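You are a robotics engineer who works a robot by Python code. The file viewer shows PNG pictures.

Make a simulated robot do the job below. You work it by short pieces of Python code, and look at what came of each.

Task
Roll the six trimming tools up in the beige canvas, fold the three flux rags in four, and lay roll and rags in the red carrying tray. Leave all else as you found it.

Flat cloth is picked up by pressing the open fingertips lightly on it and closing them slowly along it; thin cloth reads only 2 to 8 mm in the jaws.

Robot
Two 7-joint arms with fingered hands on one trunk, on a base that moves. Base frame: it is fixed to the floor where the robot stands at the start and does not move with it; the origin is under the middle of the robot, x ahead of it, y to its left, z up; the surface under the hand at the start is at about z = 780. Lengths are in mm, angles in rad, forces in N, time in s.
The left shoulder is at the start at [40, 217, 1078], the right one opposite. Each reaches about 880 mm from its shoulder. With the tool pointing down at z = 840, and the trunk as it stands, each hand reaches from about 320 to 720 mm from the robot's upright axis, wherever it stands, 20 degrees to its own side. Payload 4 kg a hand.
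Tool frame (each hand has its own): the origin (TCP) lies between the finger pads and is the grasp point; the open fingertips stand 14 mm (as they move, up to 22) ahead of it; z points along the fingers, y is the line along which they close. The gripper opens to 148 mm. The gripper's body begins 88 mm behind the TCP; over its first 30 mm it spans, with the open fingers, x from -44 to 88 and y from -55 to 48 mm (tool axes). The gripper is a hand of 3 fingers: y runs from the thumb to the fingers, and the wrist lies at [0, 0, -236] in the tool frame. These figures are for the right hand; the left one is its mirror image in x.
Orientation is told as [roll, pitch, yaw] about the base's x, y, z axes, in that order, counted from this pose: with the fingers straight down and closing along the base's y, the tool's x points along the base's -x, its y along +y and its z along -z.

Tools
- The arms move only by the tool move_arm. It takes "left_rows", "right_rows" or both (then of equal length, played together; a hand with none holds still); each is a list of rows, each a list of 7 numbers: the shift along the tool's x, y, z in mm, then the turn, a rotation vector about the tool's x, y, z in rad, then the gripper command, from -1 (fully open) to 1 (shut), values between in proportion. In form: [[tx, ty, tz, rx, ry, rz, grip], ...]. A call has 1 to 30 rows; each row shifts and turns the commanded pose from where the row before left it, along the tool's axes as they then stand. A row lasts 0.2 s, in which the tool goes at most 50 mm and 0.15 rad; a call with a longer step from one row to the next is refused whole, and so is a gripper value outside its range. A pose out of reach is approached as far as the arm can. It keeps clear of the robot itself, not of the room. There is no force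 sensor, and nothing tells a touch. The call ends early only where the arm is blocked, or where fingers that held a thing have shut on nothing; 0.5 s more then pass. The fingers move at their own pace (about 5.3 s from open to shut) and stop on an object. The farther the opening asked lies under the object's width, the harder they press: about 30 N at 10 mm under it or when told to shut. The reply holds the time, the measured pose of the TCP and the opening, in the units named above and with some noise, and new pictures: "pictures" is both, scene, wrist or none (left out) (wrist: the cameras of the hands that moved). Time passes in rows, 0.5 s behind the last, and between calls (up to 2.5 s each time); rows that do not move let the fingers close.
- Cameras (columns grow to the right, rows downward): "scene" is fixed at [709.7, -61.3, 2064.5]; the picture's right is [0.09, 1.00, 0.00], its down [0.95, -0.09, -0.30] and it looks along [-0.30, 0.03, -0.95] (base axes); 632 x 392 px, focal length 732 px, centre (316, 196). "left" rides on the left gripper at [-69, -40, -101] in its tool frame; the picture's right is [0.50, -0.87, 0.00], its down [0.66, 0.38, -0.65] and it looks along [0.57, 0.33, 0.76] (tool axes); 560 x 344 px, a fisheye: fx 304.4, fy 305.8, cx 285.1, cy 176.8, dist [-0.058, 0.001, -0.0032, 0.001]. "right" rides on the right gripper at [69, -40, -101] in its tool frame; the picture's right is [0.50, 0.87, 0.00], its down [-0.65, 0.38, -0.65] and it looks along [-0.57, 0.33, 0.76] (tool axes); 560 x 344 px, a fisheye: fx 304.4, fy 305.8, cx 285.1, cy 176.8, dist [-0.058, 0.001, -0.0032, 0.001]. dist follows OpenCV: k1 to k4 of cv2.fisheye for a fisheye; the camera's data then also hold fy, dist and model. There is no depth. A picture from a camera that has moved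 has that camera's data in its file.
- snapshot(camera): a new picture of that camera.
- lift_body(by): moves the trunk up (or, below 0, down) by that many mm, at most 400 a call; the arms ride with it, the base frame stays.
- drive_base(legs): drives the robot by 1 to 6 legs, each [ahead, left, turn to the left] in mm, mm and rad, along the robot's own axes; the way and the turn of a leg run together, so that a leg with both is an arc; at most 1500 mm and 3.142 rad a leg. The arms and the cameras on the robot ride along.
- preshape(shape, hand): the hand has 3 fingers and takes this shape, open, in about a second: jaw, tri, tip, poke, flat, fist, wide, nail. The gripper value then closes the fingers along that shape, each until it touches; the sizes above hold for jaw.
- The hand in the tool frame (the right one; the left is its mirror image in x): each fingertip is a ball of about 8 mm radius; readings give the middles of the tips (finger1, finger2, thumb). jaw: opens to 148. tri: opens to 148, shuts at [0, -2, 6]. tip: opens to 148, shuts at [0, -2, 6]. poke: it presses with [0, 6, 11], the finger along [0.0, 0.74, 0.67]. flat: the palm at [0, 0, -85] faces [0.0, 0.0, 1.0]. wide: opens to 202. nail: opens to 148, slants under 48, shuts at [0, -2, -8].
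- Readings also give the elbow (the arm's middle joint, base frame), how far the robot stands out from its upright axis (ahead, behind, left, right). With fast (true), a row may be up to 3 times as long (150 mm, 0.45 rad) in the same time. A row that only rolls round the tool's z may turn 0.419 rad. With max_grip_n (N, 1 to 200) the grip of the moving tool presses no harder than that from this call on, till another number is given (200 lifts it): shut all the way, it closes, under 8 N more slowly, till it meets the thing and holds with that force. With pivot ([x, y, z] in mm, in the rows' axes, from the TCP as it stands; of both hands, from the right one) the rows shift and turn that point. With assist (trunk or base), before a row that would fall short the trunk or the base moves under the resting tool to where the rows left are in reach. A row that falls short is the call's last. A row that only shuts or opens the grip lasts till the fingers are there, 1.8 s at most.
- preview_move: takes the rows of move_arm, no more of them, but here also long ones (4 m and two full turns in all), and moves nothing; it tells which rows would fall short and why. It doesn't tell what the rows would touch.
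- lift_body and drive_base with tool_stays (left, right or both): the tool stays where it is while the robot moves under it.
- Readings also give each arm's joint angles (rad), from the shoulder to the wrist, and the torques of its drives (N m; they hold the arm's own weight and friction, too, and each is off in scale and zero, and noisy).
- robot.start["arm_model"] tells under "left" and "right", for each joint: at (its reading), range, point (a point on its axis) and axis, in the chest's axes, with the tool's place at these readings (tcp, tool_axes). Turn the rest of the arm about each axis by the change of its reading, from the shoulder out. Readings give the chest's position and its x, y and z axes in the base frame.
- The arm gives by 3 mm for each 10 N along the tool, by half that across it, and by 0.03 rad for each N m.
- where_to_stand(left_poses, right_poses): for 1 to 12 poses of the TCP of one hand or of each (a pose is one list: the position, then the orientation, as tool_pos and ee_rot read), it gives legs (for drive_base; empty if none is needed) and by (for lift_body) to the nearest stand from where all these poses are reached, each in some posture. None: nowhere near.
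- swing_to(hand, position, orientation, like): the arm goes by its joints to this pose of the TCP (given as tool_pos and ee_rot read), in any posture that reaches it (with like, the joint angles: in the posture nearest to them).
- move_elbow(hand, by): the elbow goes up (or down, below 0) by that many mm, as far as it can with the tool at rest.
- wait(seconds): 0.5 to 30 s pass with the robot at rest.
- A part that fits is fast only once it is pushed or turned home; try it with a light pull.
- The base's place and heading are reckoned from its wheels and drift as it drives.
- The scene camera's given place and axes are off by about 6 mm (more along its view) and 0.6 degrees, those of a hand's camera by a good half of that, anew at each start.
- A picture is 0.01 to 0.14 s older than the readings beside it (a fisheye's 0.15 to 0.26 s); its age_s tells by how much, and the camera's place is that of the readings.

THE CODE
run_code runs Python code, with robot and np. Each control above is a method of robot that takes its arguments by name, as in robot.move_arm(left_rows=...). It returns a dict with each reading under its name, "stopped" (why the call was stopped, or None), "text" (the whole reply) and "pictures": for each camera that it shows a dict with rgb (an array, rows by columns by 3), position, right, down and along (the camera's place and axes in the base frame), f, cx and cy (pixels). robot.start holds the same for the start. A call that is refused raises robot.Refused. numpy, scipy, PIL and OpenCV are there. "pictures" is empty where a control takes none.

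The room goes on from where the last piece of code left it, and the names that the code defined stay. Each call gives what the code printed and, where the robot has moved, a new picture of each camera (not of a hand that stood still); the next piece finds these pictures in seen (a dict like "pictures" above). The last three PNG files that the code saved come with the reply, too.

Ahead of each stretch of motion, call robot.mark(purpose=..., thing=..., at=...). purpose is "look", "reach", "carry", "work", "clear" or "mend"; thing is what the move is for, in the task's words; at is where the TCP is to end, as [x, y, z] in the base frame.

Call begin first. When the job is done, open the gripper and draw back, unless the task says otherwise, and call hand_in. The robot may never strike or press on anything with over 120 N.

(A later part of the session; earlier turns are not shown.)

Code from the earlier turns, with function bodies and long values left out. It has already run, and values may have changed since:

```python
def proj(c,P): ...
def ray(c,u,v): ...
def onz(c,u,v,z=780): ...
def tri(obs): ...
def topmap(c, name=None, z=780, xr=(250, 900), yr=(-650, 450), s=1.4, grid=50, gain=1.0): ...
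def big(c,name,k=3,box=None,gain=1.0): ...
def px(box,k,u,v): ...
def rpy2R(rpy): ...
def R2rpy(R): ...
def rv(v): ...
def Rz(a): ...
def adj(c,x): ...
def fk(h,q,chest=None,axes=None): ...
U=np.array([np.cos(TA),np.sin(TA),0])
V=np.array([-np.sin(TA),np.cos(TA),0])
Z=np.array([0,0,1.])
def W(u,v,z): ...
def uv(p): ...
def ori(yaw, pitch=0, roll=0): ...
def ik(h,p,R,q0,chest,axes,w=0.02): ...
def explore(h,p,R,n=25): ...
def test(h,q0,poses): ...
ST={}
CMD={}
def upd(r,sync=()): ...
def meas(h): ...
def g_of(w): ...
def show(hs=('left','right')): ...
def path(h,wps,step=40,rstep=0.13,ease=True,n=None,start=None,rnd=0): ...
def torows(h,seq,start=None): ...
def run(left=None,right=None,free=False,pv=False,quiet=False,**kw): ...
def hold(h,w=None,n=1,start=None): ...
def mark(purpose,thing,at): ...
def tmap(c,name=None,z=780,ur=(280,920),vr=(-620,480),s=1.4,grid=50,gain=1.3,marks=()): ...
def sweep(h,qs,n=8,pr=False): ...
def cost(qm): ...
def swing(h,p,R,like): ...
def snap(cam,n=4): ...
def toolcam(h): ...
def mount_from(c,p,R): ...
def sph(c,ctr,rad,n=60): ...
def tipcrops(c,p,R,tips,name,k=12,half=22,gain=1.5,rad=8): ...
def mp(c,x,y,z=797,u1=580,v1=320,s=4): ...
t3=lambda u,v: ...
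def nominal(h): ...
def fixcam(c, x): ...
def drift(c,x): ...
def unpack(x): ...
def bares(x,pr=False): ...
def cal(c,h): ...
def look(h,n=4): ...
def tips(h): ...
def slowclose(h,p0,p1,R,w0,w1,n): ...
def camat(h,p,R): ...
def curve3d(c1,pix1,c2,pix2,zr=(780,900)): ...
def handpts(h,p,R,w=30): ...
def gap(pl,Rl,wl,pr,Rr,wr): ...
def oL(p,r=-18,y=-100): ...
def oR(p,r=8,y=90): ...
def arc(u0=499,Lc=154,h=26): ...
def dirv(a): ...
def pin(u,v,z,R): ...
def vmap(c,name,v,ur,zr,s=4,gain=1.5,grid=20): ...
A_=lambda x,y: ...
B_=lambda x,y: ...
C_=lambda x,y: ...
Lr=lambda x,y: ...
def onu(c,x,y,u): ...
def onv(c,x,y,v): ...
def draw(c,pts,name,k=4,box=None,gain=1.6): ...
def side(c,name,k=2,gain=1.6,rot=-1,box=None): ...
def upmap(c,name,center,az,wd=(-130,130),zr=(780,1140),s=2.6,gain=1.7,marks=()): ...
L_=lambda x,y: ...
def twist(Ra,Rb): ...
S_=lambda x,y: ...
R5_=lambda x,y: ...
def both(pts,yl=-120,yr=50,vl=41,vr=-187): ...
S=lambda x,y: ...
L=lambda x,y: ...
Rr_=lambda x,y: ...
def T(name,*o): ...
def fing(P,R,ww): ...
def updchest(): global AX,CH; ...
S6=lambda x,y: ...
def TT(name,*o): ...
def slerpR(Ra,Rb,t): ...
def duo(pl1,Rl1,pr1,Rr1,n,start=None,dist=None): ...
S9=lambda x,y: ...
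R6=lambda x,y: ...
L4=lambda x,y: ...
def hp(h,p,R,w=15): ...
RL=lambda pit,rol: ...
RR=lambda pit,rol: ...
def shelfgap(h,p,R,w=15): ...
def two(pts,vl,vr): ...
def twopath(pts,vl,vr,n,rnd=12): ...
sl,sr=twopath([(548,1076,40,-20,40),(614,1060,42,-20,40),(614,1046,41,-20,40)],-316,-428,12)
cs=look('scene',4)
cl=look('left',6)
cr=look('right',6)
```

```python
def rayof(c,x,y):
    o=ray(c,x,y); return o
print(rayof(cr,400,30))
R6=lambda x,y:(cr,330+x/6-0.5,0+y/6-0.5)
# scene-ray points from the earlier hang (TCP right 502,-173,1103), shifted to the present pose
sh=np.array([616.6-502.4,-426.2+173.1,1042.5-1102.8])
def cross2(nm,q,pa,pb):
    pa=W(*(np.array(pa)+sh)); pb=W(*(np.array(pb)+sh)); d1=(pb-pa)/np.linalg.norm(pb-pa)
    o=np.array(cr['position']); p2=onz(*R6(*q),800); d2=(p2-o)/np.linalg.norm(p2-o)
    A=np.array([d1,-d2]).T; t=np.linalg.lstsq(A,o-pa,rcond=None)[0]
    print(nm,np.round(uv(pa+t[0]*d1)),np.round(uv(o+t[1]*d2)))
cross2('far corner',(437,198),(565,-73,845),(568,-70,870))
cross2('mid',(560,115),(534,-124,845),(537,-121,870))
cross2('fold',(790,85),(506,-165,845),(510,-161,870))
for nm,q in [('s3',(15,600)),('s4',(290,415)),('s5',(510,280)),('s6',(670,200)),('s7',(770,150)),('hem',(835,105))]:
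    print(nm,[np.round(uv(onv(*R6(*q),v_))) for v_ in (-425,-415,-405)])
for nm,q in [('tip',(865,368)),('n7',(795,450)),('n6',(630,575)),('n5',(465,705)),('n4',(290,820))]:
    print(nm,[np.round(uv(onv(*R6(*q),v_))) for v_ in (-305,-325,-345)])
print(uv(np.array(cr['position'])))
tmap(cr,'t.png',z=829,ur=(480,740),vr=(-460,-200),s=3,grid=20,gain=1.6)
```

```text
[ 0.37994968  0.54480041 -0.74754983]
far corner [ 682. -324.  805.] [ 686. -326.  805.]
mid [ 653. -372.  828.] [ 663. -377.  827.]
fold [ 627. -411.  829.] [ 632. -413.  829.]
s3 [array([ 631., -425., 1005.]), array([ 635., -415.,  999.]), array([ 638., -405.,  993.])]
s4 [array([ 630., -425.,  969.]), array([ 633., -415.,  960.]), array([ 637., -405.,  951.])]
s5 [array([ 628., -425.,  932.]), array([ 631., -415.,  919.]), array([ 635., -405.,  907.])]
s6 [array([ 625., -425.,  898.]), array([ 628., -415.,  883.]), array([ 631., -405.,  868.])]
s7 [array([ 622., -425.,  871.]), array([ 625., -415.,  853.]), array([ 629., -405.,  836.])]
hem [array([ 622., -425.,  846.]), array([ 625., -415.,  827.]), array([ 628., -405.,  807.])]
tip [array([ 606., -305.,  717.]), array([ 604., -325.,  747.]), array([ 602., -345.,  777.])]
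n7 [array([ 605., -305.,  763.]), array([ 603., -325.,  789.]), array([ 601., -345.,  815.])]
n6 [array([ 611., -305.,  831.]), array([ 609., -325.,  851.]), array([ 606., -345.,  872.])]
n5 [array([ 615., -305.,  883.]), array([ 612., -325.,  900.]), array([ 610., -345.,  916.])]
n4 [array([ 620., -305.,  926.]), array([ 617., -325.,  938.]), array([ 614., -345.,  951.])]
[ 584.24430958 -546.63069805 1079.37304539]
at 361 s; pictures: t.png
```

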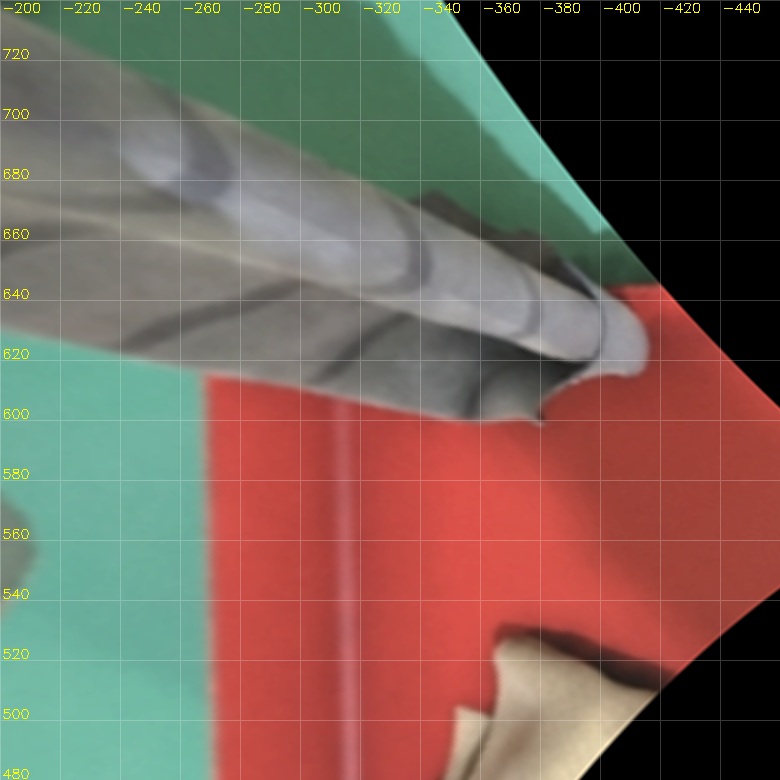

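```python
pts=[(632,1054,43,-20,40),(630,1038,42,-20,40),(557,1024,36,-20,40),(497,998,30,-20,40),(448,958,25,-20,40)]
sl,sr=twopath(pts,-316,-428,16,rnd=6)
print(min(shelfgap('left',*l[:2]) for l in sl),min(shelfgap('right',*l[:2]) for l in sr))
mark('work','grey flux rag: second fold in the tray',W(448,-428,958))
run(left=sl,right=sr)
print(ST['left_fingertips'],ST['right_fingertips'])
cs=look('scene',4); cl=look('left',6); cr=look('right',6)
big(cr,'r.png',4,box=(240,0,540,190),gain=1.8)
big(cs,'s.png',6,box=(0,200,160,340),gain=1.8)
big(cl,'l.png',2,gain=1.8)
```

```text
32 42
left uvz [ 452.6 -316.   956.9] meas-cmd [ 4.6 -0.  -1.1] drot [-0.001  0.     0.009] w 13.7 q [ 1.61  0.14 -1.35  2.01  1.8  -1.92  1.5 ] elbow [ 405.   27. 1103.]
right uvz [ 450.2 -426.6  955.3] meas-cmd [ 2.2  1.4 -2.7] drot [0.003 0.006 0.011] w 14.0 q [ 1.27  1.26 -1.06  2.26 -1.84  1.18  0.81] elbow [ 172. -769. 1055.]
t 365.0 stopped None chest [   4. -215. 1080.]
[[-9.1, -1.7, 1.6], [5.5, 4.8, 1.8], [0.0, -7.5, 2.4]] [[5.5, 4.0, 2.0], [-4.1, 2.6, 2.2], [0.1, -11.8, 3.7]]
at 365 s; pictures: scene, right, left, r.png, s.png, l.png
```

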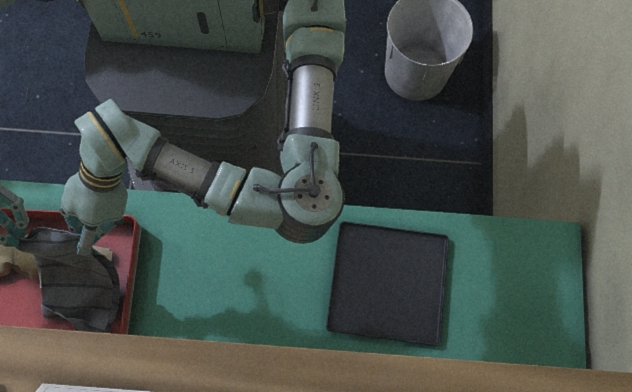

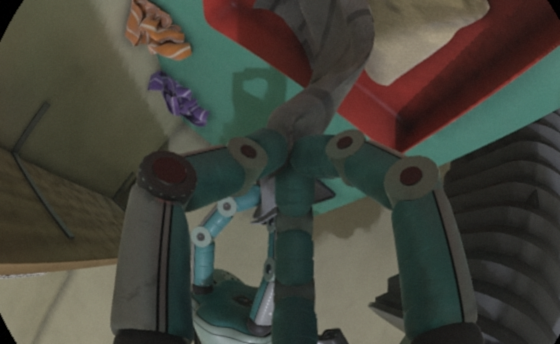

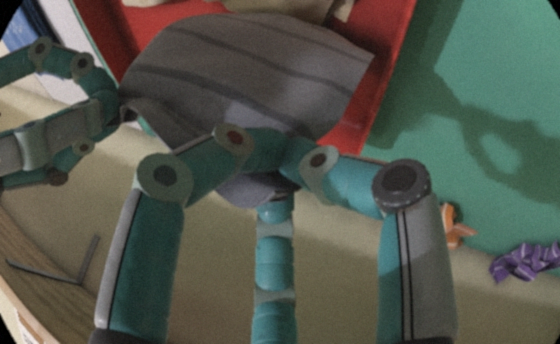

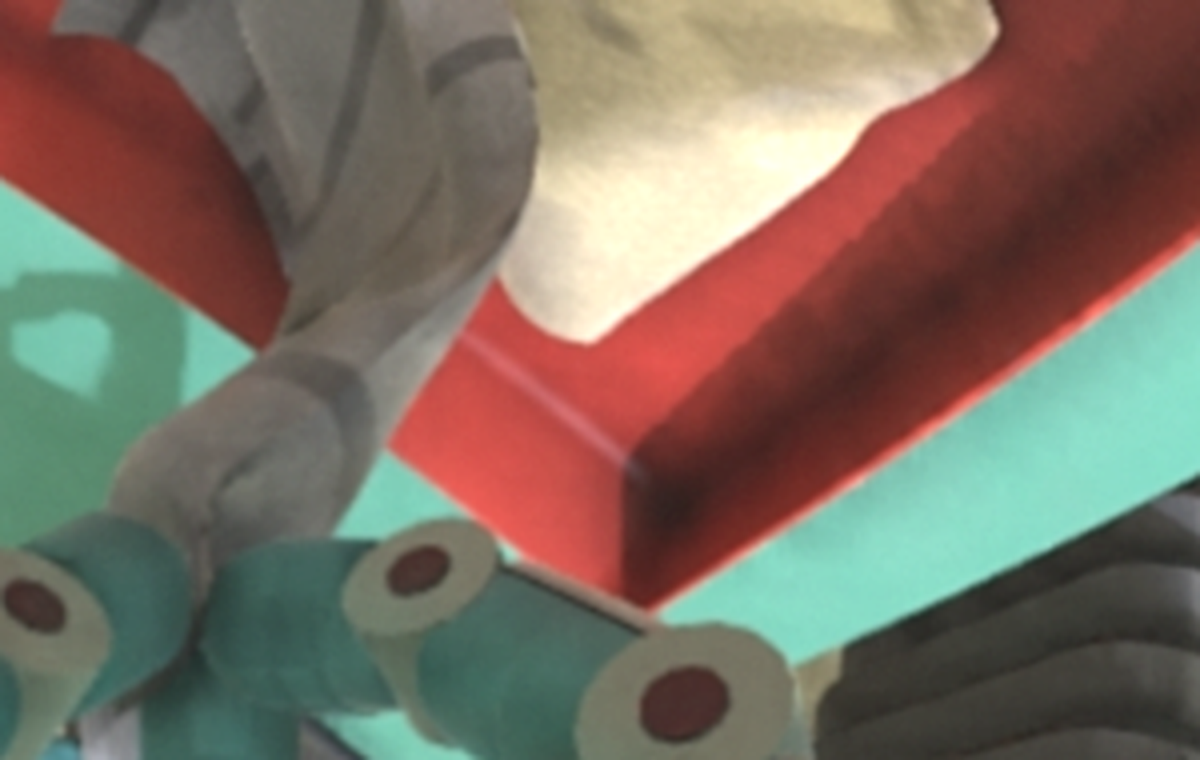

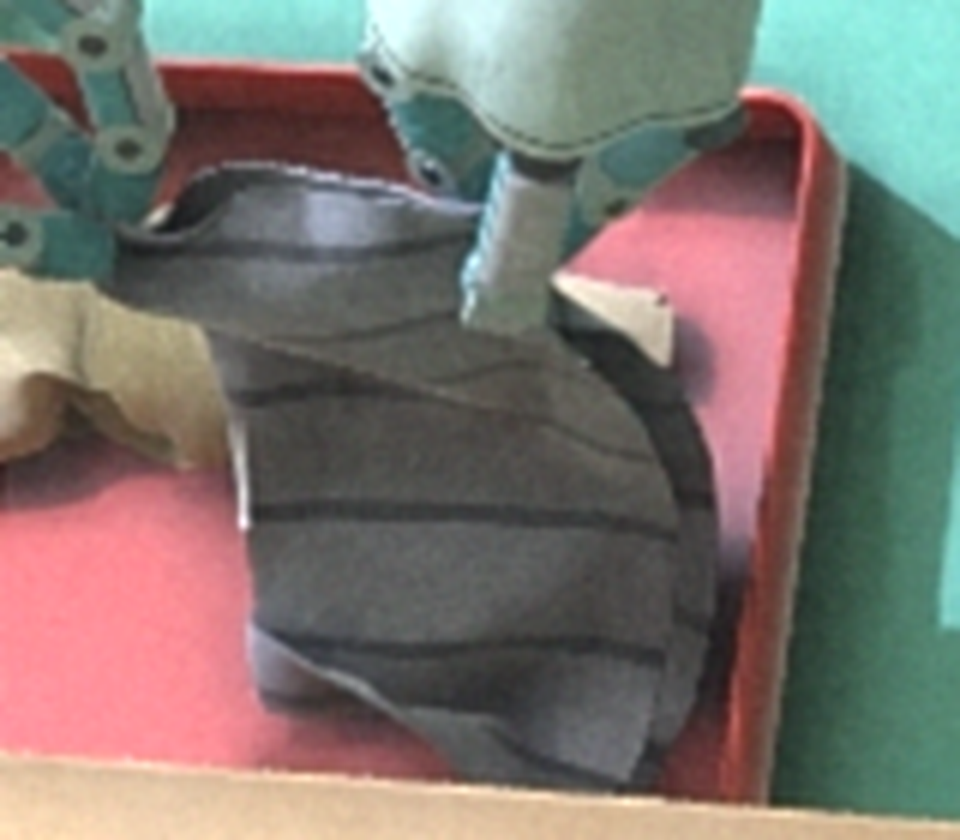

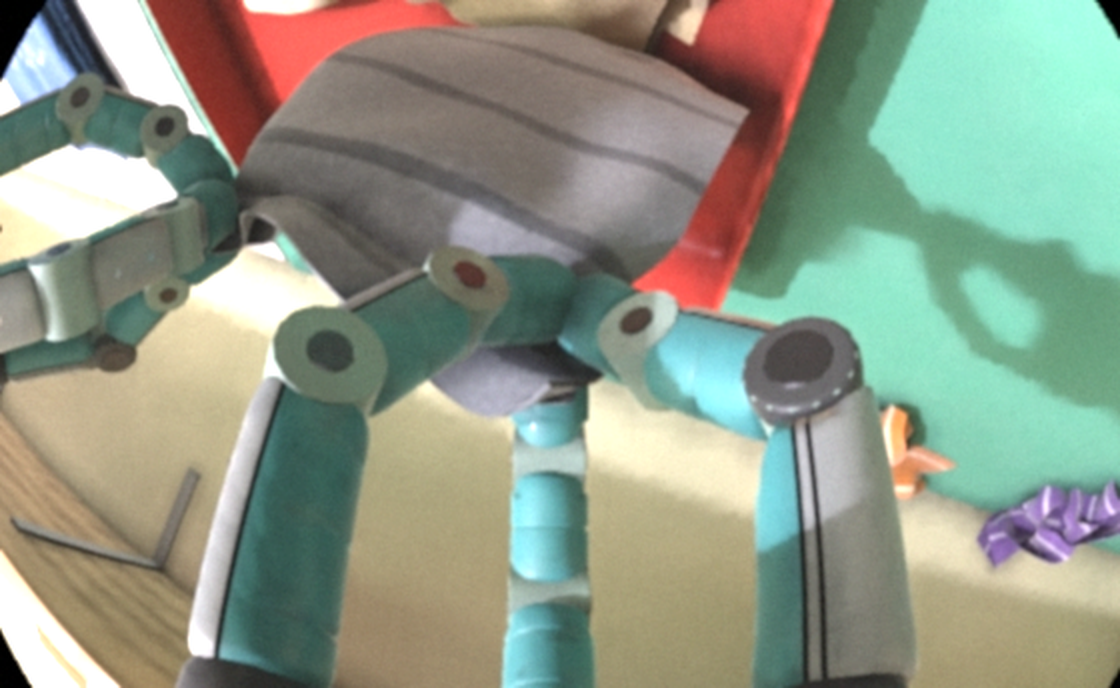

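```python
S6=lambda x,y:(cs,0+x/6-0.5,200+y/6-0.5)
R4=lambda x,y:(cr,240+x/4-0.5,0+y/4-0.5)
L2=lambda x,y:(cl,x/2-0.5,y/2-0.5)
print('corner',[np.round(uv(onz(*R4(52,35),z_))) for z_ in (787,795,805)])
for nm,q in [('s7',(625,785)),('s6 L',(660,660)),('s5 L',(672,535)),('s6 R',(265,632)),('s5 R',(252,512)),('foldend',(265,700)),('s4 R',(240,405)),('s4 L',(655,462))]:
    print(nm,[np.round(uv(onz(*S6(*q),z_))) for z_ in (795,820,850)])
TT('s7 L',S6(625,785),R4(125,42));TT('s6 L',S6(660,660),R4(238,118))
TT('s4R',S6(240,405),R4(440,80))
big(cr,'r.png',8,box=(240,0,380,100),gain=2.2)
tmap(cs,'t.png',z=800,ur=(380,600),vr=(-500,-240),s=3.5,grid=20,gain=2)
```

```text
corner [array([ 603., -287.,  787.]), array([ 597., -297.,  795.]), array([ 590., -309.,  805.])]
s7 [array([ 568., -308.,  795.]), array([ 571., -300.,  820.]), array([ 574., -292.,  850.])]
s6 L [array([ 532., -303.,  795.]), array([ 535., -296.,  820.]), array([ 539., -288.,  850.])]
s5 L [array([ 495., -306.,  795.]), array([ 499., -299.,  820.]), array([ 505., -290.,  850.])]
s6 R [array([ 532., -418.,  795.]), array([ 536., -409.,  820.]), array([ 540., -398.,  850.])]
s5 R [array([ 498., -429.,  795.]), array([ 502., -419.,  820.]), array([ 507., -408.,  850.])]
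foldend [array([ 552., -415.,  795.]), array([ 555., -405.,  820.]), array([ 558., -394.,  850.])]
s4 R [array([ 467., -438.,  795.]), array([ 471., -428.,  820.]), array([ 477., -417.,  850.])]
s4 L [array([ 474., -314.,  795.]), array([ 479., -307.,  820.]), array([ 484., -298.,  850.])]
s7 L [ 570.4 -309.   794.5] [2.9 2.9]
s6 L [ 533.5 -304.8  792.6] [2.3 2.3]
s4R [ 478.4 -415.8  852.7] [0.9 0.9]
at 365 s; pictures: r.png, t.png
```

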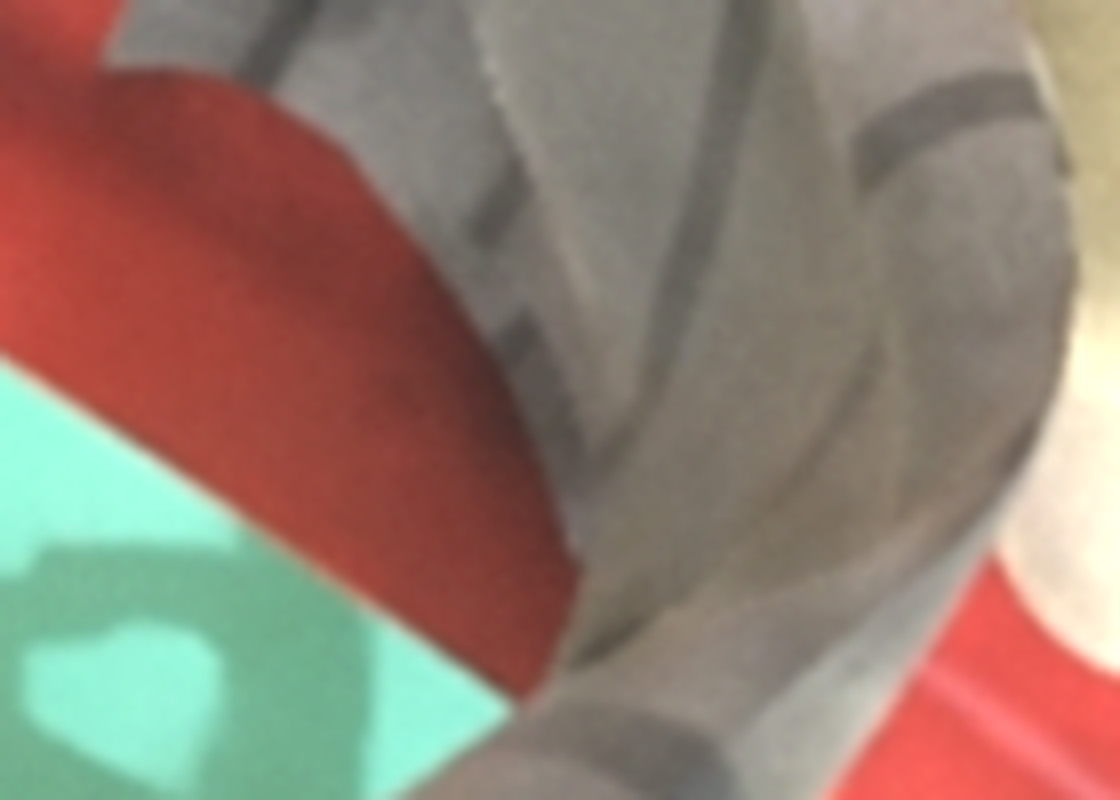

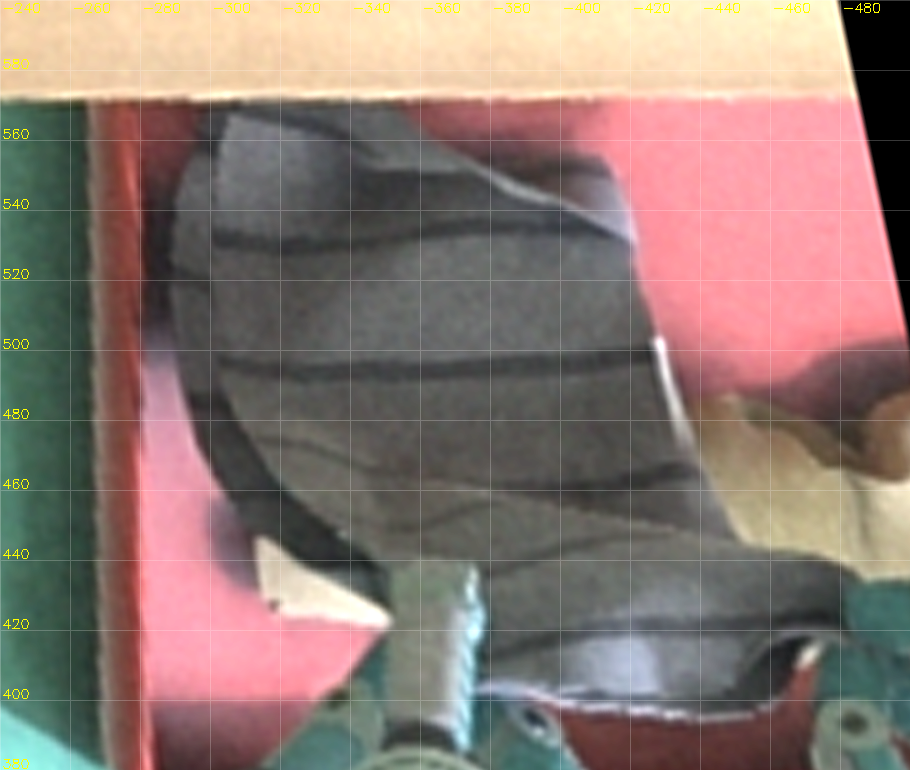

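```python
TRAY=np.array([[374,-274],[641,-268],[650,-632],[383,-638]],float)  # outer rim corners (u,v)
def traygap(h,p,R,w=15,verbose=False):
    P_,r_=handpts(h,p,R,w); P_=np.array(P_); r_=np.array(r_,float)
    q=np.c_[P_@U,P_@V]; best=np.full(len(q),1e9)
    for i in range(4):
        a_,b_=TRAY[i],TRAY[(i+1)%4]; t=np.clip(((q-a_)@(b_-a_))/((b_-a_)@(b_-a_)),0,1)
        dh=np.maximum(np.linalg.norm(q-(a_+t[:,None]*(b_-a_)),axis=1)-5,0)
        best=np.minimum(best,np.hypot(dh,np.maximum(P_[:,2]-829,0))-r_)
    return round(float(best.min())),round(float((P_[:,2]-r_).min()))
for z_ in (835,826):
  for w_ in (15,36):
    print(z_,w_,traygap('left',W(584,-312,z_),RL(-6,-22),w_),traygap('right',W(584,-424,z_),RR(-6,36),w_),gap(W(584,-312,z_),RL(-6,-22),w_,W(584,-424,z_),RR(-6,36),w_)[0])
pts=[(498,943,18,-20,40),(552,908,6,-21,38),(580,858,-4,-22,36),(584,830,-6,-22,36)]
sl,sr=twopath(pts,-312,-424,13,rnd=15)
run(left=sl,right=sr,pv=True)
```

```text
835 15 (5, 816) (18, 814) 59.4
835 36 (-2, 813) (13, 809) 49.8
826 15 (-1, 807) (12, 805) 59.4
826 36 (-4, 804) (6, 800) 49.8
13 rows; every row is in reach
left fingertips at the last pose, as now bent (base frame): [[522.0, -403.0, 829.0], [538.0, -405.0, 827.0], [528.0, -395.0, 825.0]]
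right fingertips at the last pose, as now bent (base frame): [[505.0, -514.0, 822.0], [507.0, -506.0, 828.0], [521.0, -510.0, 823.0]]
at 365 s; pictures: scene
```

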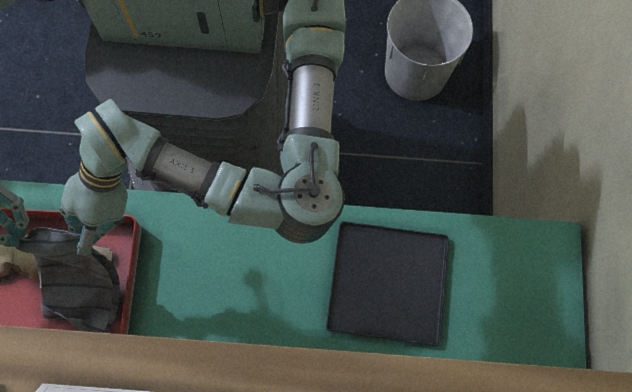

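```python
for w_ in (15,36):
    print(traygap('left',W(585,-315,835),RL(-5,-9),w_),traygap('right',W(584,-427,832),RR(-5,42),w_),gap(W(584,-315,836),RL(-5,-9),w_,W(584,-427,836),RR(-5,42),w_)[0])
pts=[(498,943,18,-18,40),(550,908,6,-13,41),(577,862,-3,-10,42),(581,836,-5,-9,42)]
sl,sr=twopath(pts,-315,-427,13,rnd=15)
g=min(traygap('left',*l[:2])[0] for l in sl); print(g)
if g>=8:
    mark('work','grey flux rag: second fold in the tray',W(581,-427,836))
    run(left=sl,right=sr)
    print(ST['left_fingertips'],ST['right_fingertips'])
    cs=look('scene',4); cl=look('left',6); cr=look('right',6)
    big(cr,'r.png',2,gain=1.8); big(cl,'l.png',2,gain=1.8)
    big(cs,'s.png',6,box=(0,200,160,340),gain=1.8)
```

```text
(11, 819) (14, 810) 50.9
(5, 818) (11, 804) 41.8
12
left uvz [ 585.8 -313.7  834.7] meas-cmd [ 4.8  1.3 -1.3] drot [ 0.003 -0.     0.012] w 13.5 q [ 1.44 -0.18 -1.23  0.69  2.04 -2.01  0.47] elbow [ 393.  -90. 1046.]
right uvz [ 582.8 -425.3  833.2] meas-cmd [ 1.8  1.7 -2.8] drot [0.004 0.002 0.004] w 13.9 q [ 1.34  0.71 -1.33  1.08 -1.56  1.7  -0.27] elbow [ 328. -647. 1020.]
t 368.6 stopped None chest [   5. -215. 1081.]
[[-9.1, -1.7, 1.6], [5.6, 6.1, 2.8], [0.0, -7.5, 2.4]] [[5.5, 4.0, 2.0], [-4.1, 3.8, 2.1], [0.1, -11.8, 3.7]]
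at 369 s; pictures: scene, right, left, r.png, l.png, s.png
```

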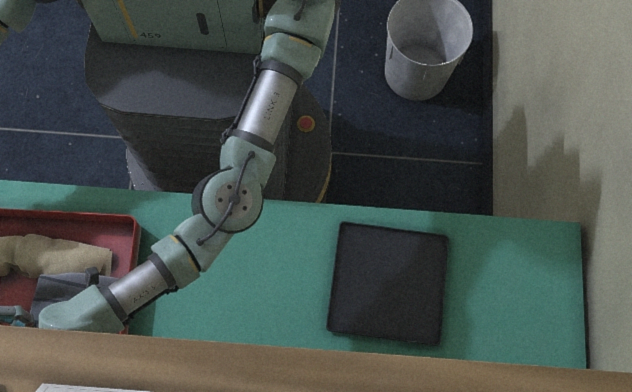

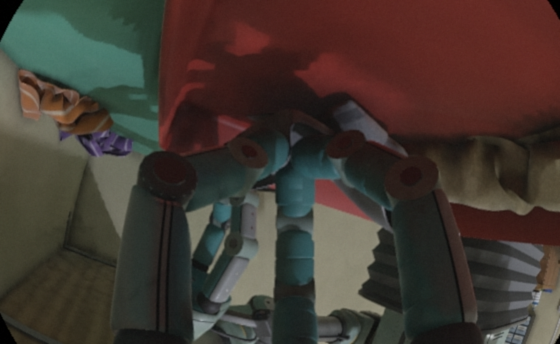

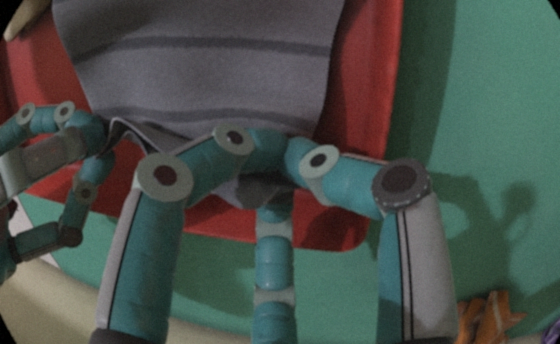

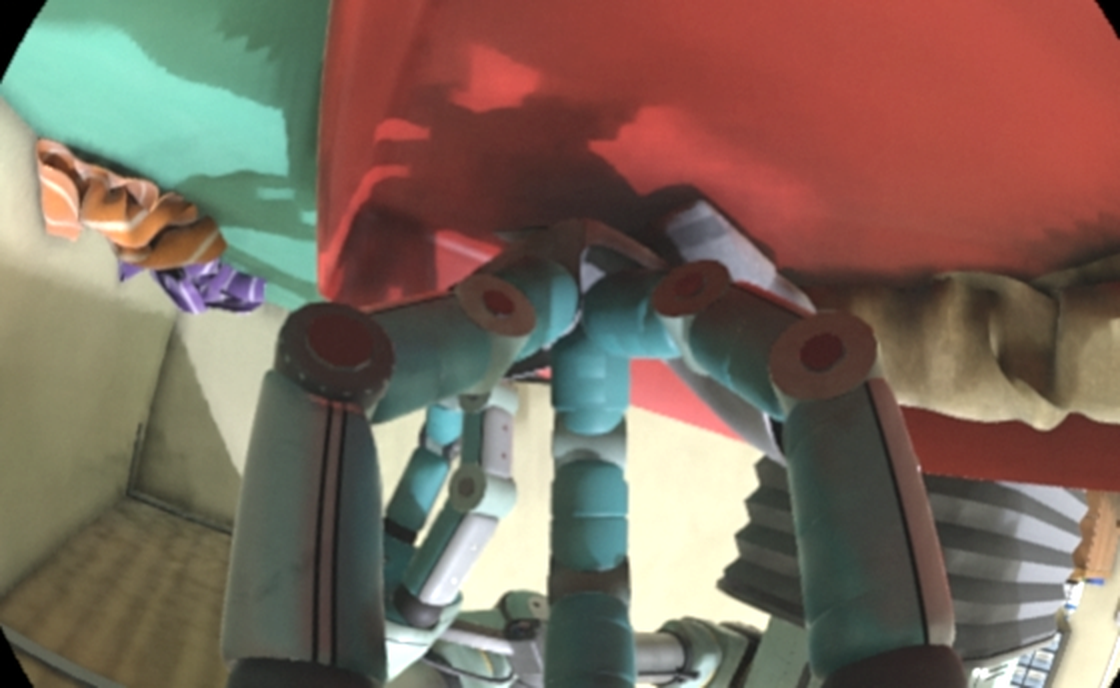

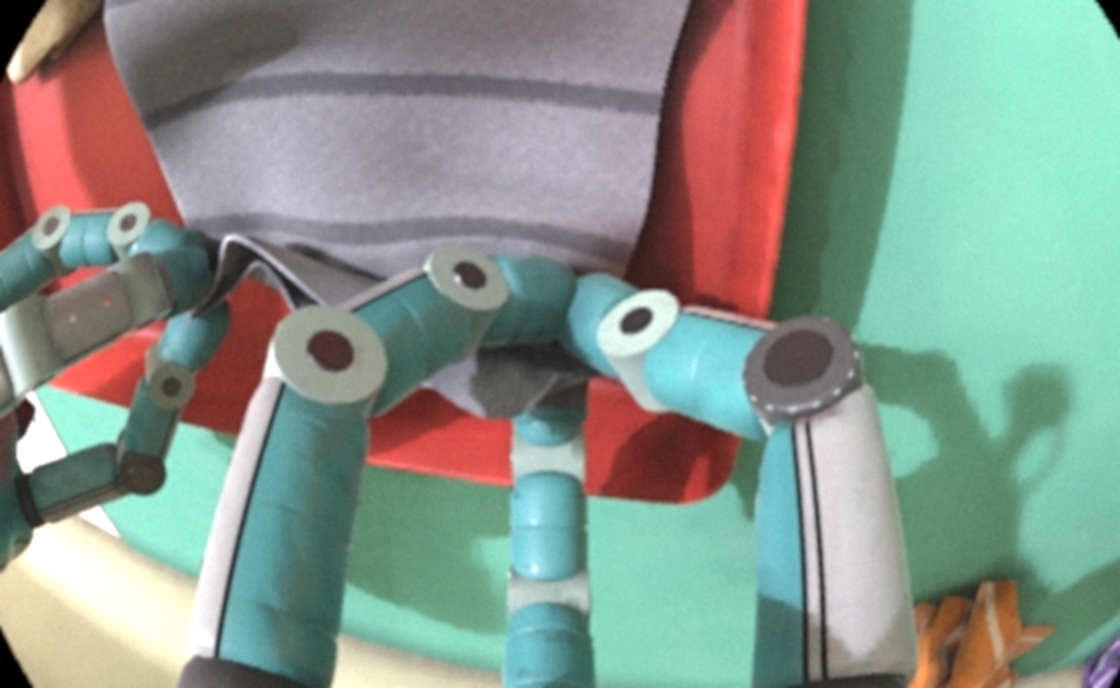

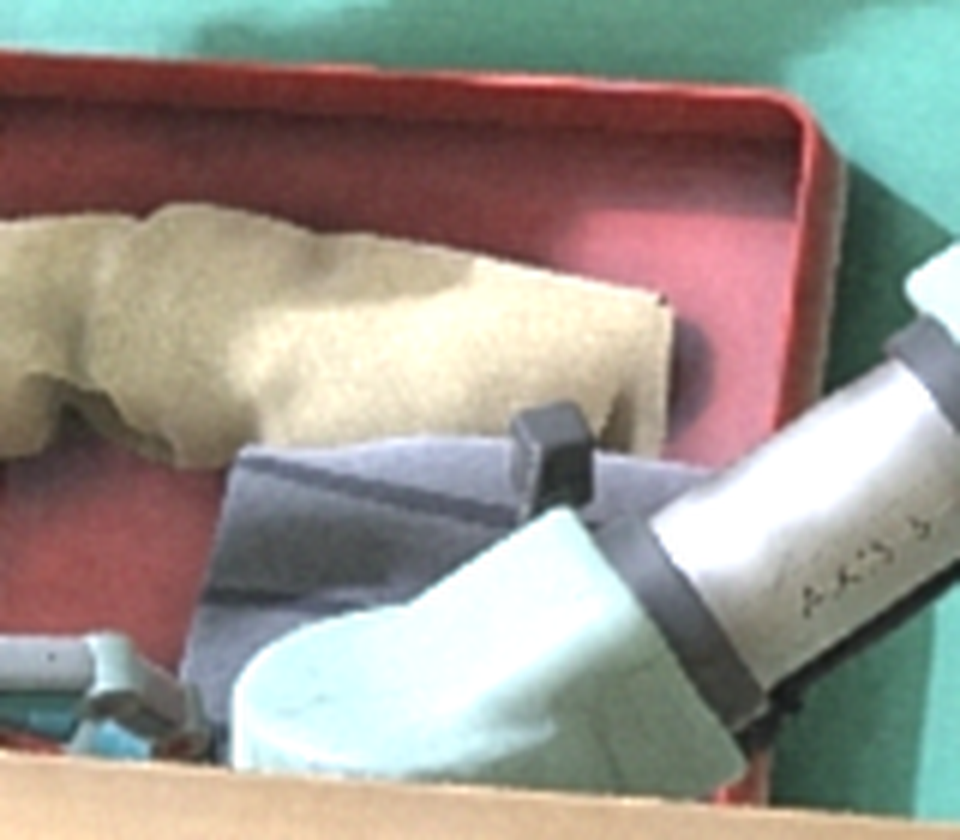

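```python
pl,Rl=CMD['left']; pr,Rr=CMD['right']
mark('clear','grey flux rag',W(545,-440,930))
sl=slowclose('left',pl,pl+3*U+1*Z,Rl,14,34,4); sr=slowclose('right',pr,pr+3*U+1*Z,Rr,14,34,4)
sl+=hold('left',34,1,start=sl[-1][:2]); sr+=hold('right',34,1,start=sr[-1][:2])
sl+=path('left',[(pl+8*U+45*Z,Rl,34),(W(560,-290,935),RL(5,-14),34)],n=7,start=sl[-1][:2]+(sl[-1][2],),rnd=15) if False else []
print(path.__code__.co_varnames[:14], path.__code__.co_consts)
```

```text
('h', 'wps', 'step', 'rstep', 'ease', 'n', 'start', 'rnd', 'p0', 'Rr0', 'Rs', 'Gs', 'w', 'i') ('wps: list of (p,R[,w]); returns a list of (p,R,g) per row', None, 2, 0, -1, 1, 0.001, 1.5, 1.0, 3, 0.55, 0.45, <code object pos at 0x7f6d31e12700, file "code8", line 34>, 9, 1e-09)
at 369 s; pictures: none, as the robot has not moved
```

```python
sl=slowclose('left',pl,pl+3*U+1*Z,Rl,14,34,4); sr=slowclose('right',pr,pr+3*U+1*Z,Rr,14,34,4)
print([round(x[2],2) for x in sl], np.round(uv(sl[-1][0])))
sl+=hold('left',34,1,start=sl[-1][:2]); sr+=hold('right',34,1,start=sr[-1][:2])
sl+=path('left',[(pl+8*U+45*Z,Rl,34),(W(565,-290,935),RL(4,-14),34)],n=7,start=sl[-1][:2],rnd=15)
sr+=path('right',[(pr+8*U+45*Z-8*V,Rr,34),(W(560,-450,935),RR(4,30),34)],n=7,start=sr[-1][:2],rnd=15)
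print([round(x[2],2) for x in sl])
# keep the grip open through the lift
g34=sl[4][2]; sl=sl[:5]+[(a_,b_,g34) for a_,b_,_ in sl[5:]]; sr=sr[:5]+[(a_,b_,g34) for a_,b_,_ in sr[5:]]
run(left=sl,right=sr)
cs=look('scene',4); cl=look('left',6); cr=look('right',6)
big(cr,'r.png',2,gain=1.8); big(cl,'l.png',2,gain=1.8)
big(cs,'s.png',6,box=(0,200,160,340),gain=1.8)
```

```text
[0.74, 0.68, 0.61, 0.54] [ 584. -315.  837.]
Traceback (most recent call last):
  File "code167", line 4, in <module>
    sl+=path('left',[(pl+8*U+45*Z,Rl,34),(W(565,-290,935),RL(4,-14),34)],n=7,start=sl[-1][:2],rnd=15)
        ~~~~^^^^^^^^^^^^^^^^^^^^^^^^^^^^^^^^^^^^^^^^^^^^^^^^^^^^^^^^^^^^^^^^^^^^^^^^^^^^^^^^^^^^^^^^^
  File "code8", line 21, in path
    Ps=[p0];Rs=[Rr0];Gs=[GR[h] if start is None else start[2]]
                                                     ~~~~~^^^
IndexError: tuple index out of range
at 369 s; pictures: none, as the robot has not moved
```

```python
sl=slowclose('left',pl,pl+3*U+1*Z,Rl,14,34,4); sr=slowclose('right',pr,pr+3*U+1*Z,Rr,14,34,4)
sl+=[sl[-1]]; sr+=[sr[-1]]
sl+=path('left',[(pl+8*U+45*Z,Rl,34),(W(565,-290,935),RL(4,-14),34)],n=7,start=sl[-1],rnd=15)
sr+=path('right',[(pr+8*U+45*Z-8*V,Rr,34),(W(560,-450,935),RR(4,30),34)],n=7,start=sr[-1],rnd=15)
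run(left=sl,right=sr)
cs=look('scene',4); cl=look('left',6); cr=look('right',6)
big(cr,'r.png',2,gain=1.8); big(cl,'l.png',2,gain=1.8)
big(cs,'s.png',6,box=(0,200,160,340),gain=1.8)
```

```text
left uvz [ 568.7 -288.8  934. ] meas-cmd [ 3.7  1.2 -1. ] drot [0.    0.001 0.009] w 33.7 q [ 1.53  0.06 -1.2   1.22  2.11 -2.03  0.78] elbow [ 406.   -5. 1079.]
right uvz [ 562.2 -448.8  932. ] meas-cmd [ 2.2  1.2 -3. ] drot [0.007 0.009 0.004] w 34.4 q [ 1.55  0.86 -1.35  1.45 -1.73  1.71  0.08] elbow [ 298. -689. 1083.]
t 372.8 stopped None chest [   5. -215. 1081.]
at 373 s; pictures: scene, right, left, r.png, l.png, s.png
```

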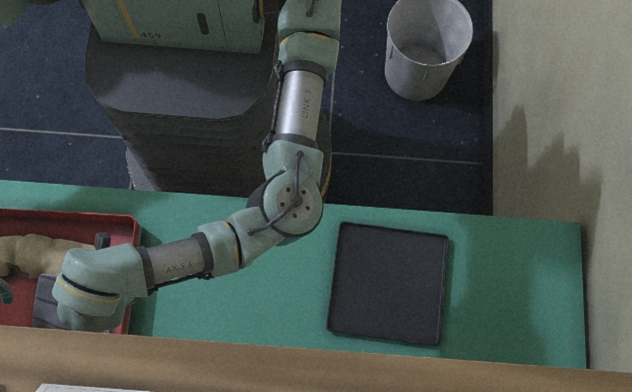

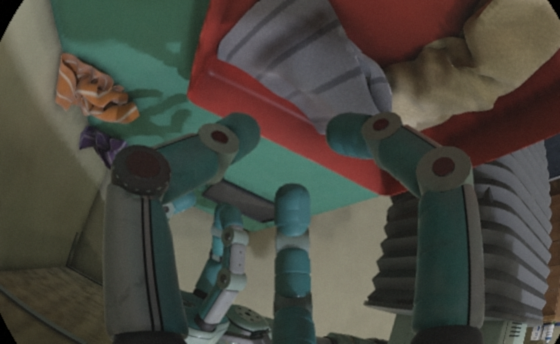

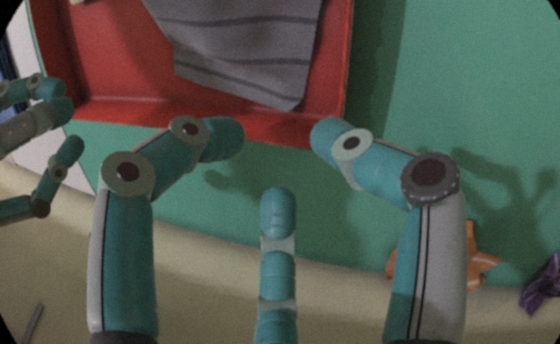

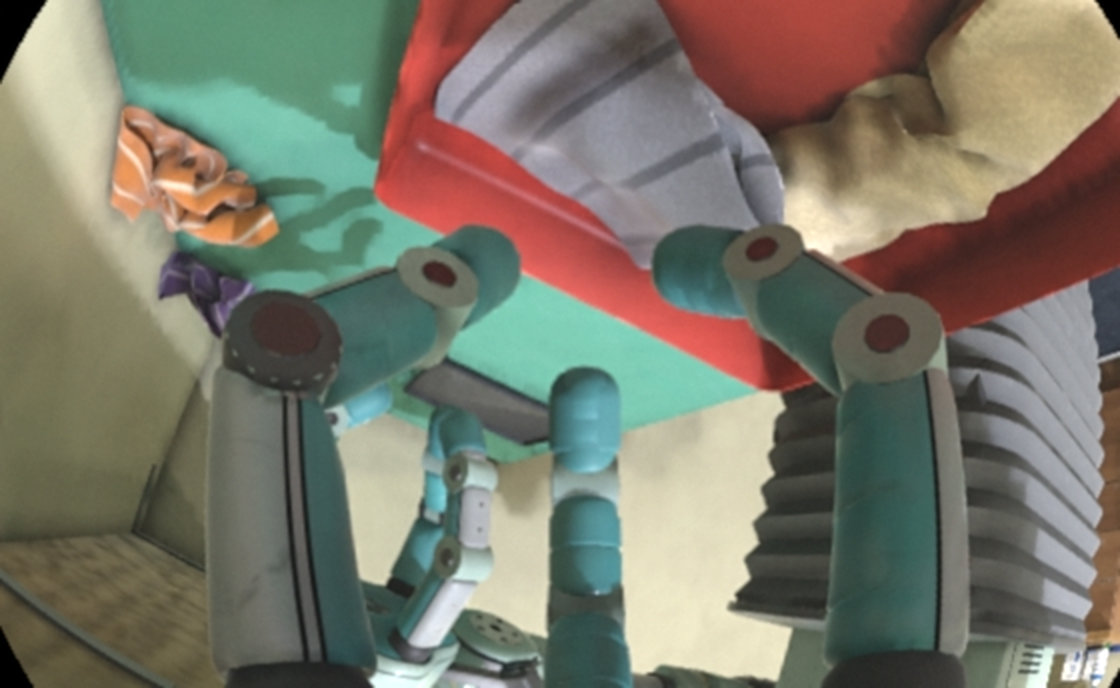

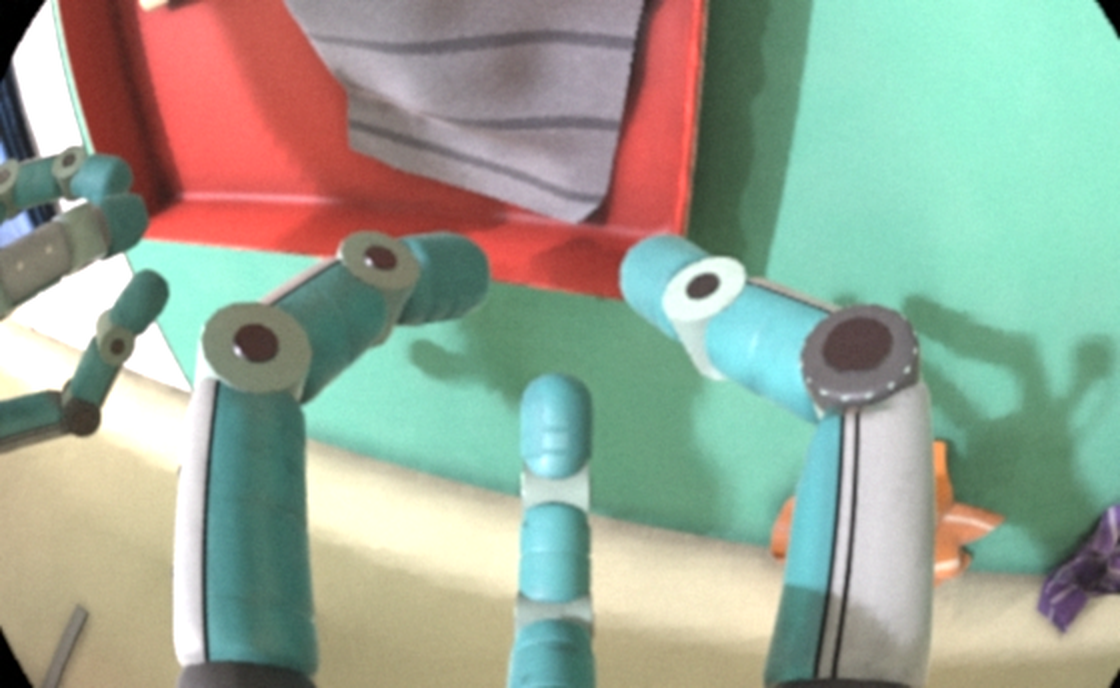

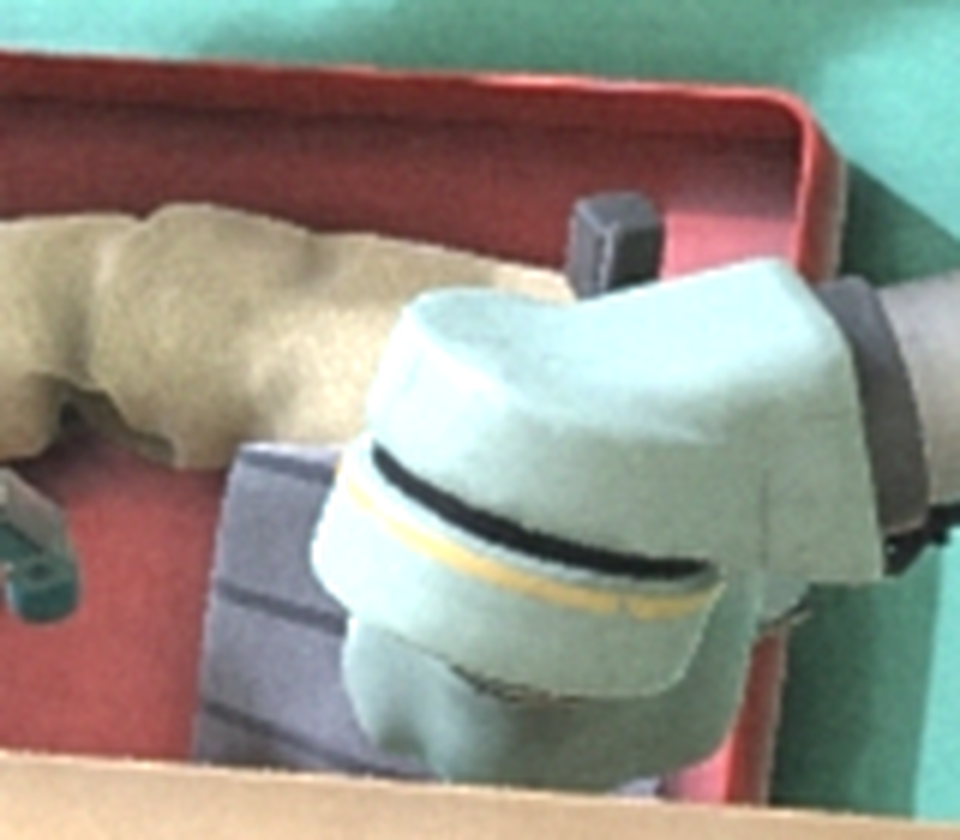

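```python
L2=lambda x,y:(cl,x/2-0.5,y/2-0.5); R2=lambda x,y:(cr,x/2-0.5,y/2-0.5); S6=lambda x,y:(cs,x/6-0.5,200+y/6-0.5)
TT('s1 left',L2(600,201),R2(452,122)); TT('s2 left',L2(619,124),R2(513,157)); TT('s3 left',L2(634,42),R2(570,193))
TT('s3 right',S6(218,590),R2(720,142)); TT('s2 right',S6(200,710),R2(680,42)); TT('s2 right',L2(312,40),R2(680,42))
TT('s4 right',S6(240,458),R2(765,165))
tmap(cl,'t.png',z=800,ur=(460,680),vr=(-660,-240),s=3,grid=20,gain=1.8)
tmap(cr,'t2.png',z=800,ur=(380,680),vr=(-560,-240),s=3,grid=20,gain=1.8)
```

```text
s1 left [ 620.6 -308.1  789.3] [0.1 0.1]
s2 left [ 582.5 -301.8  786.9] [0.5 0.5]
s3 left [ 544.8 -297.4  787. ] [1. 1.]
s3 right [ 526.8 -421.4  826.8] [1. 1.]
s2 right [ 556.8 -430.7  799.6] [0.5 0.5]
s2 right [ 549.  -436.7  803.7] [9.7 9.7]
s4 right [ 496.1 -421.   821.7] [9.4 9.4]
at 373 s; pictures: t.png, t2.png
```

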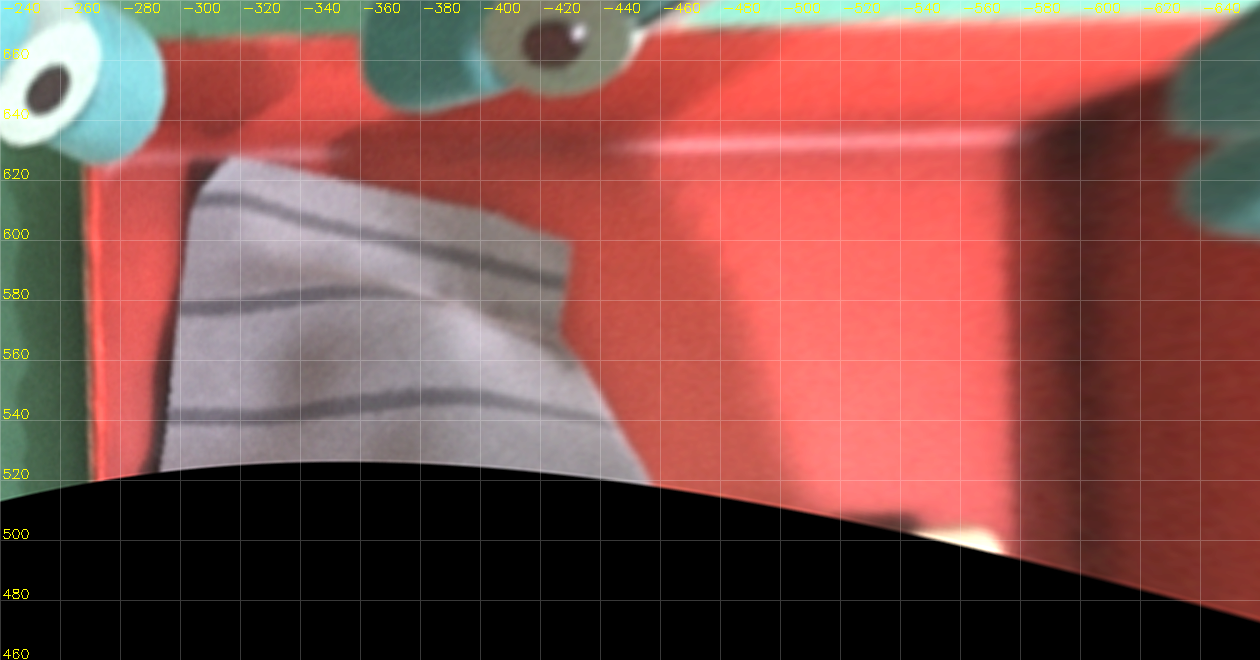

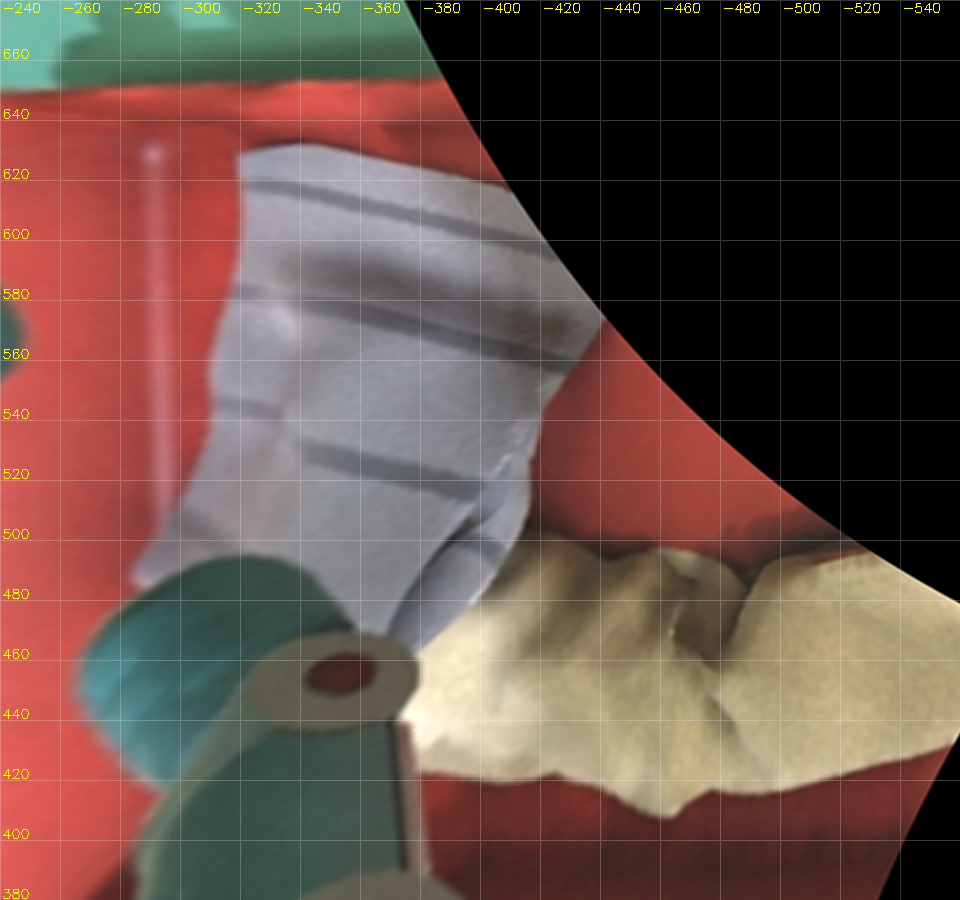

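```python
mark('mend','grey flux rag: re-centre the second fold',W(505,-370,905))
sl=path('left',[(W(575,-150,945),RL(18,-8),44),(W(640,0,925),RL(36,0),50)],n=12,rnd=40)
sr=path('right',[(W(505,-372,905),RR(0,4),44)],n=12)
print([gap(l[0],l[1],44,r_[0],r_[1],44)[0] for l,r_ in zip(sl,sr)], min(shelfgap('left',*l[:2]) for l in sl))
if min(gap(l[0],l[1],44,r_[0],r_[1],44)[0] for l,r_ in zip(sl,sr))>20:
    cl0,cr0=cl,cr
    run(left=sl,right=sr)
    cs=look('scene',8); cl=look('left',6); cr=look('right',6)
    big(cr,'r.png',2,gain=1.6); big(cl,'l.png',2,gain=1.6)
    big(cs,'s.png',7,box=(0,220,150,340),gain=1.8)
```

```text
[np.float64(89.6), np.float64(107.2), np.float64(124.7), np.float64(142.1), np.float64(159.6), np.float64(177.5), np.float64(195.9), np.float64(214.5), np.float64(233.5), np.float64(253.2), np.float64(263.5), np.float64(265.3)] 5
left uvz [641.5   3.  924.2] meas-cmd [ 1.5  3.  -0.8] drot [-0.     0.003  0.009] w 49.3 q [ 1.35  0.68 -1.1   1.76  1.54 -1.91  0.51] elbow [ 337.  211. 1026.]
right uvz [ 506.  -369.4  903.2] meas-cmd [ 1.   2.6 -1.8] drot [0.001 0.007 0.006] w 43.9 q [ 1.7   0.62 -1.57  1.72 -2.03  1.91  0.48] elbow [ 350. -620. 1122.]
t 376.2 stopped None chest [   5. -213. 1079.]
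at 376 s; pictures: scene, right, left, r.png, l.png, s.png
```

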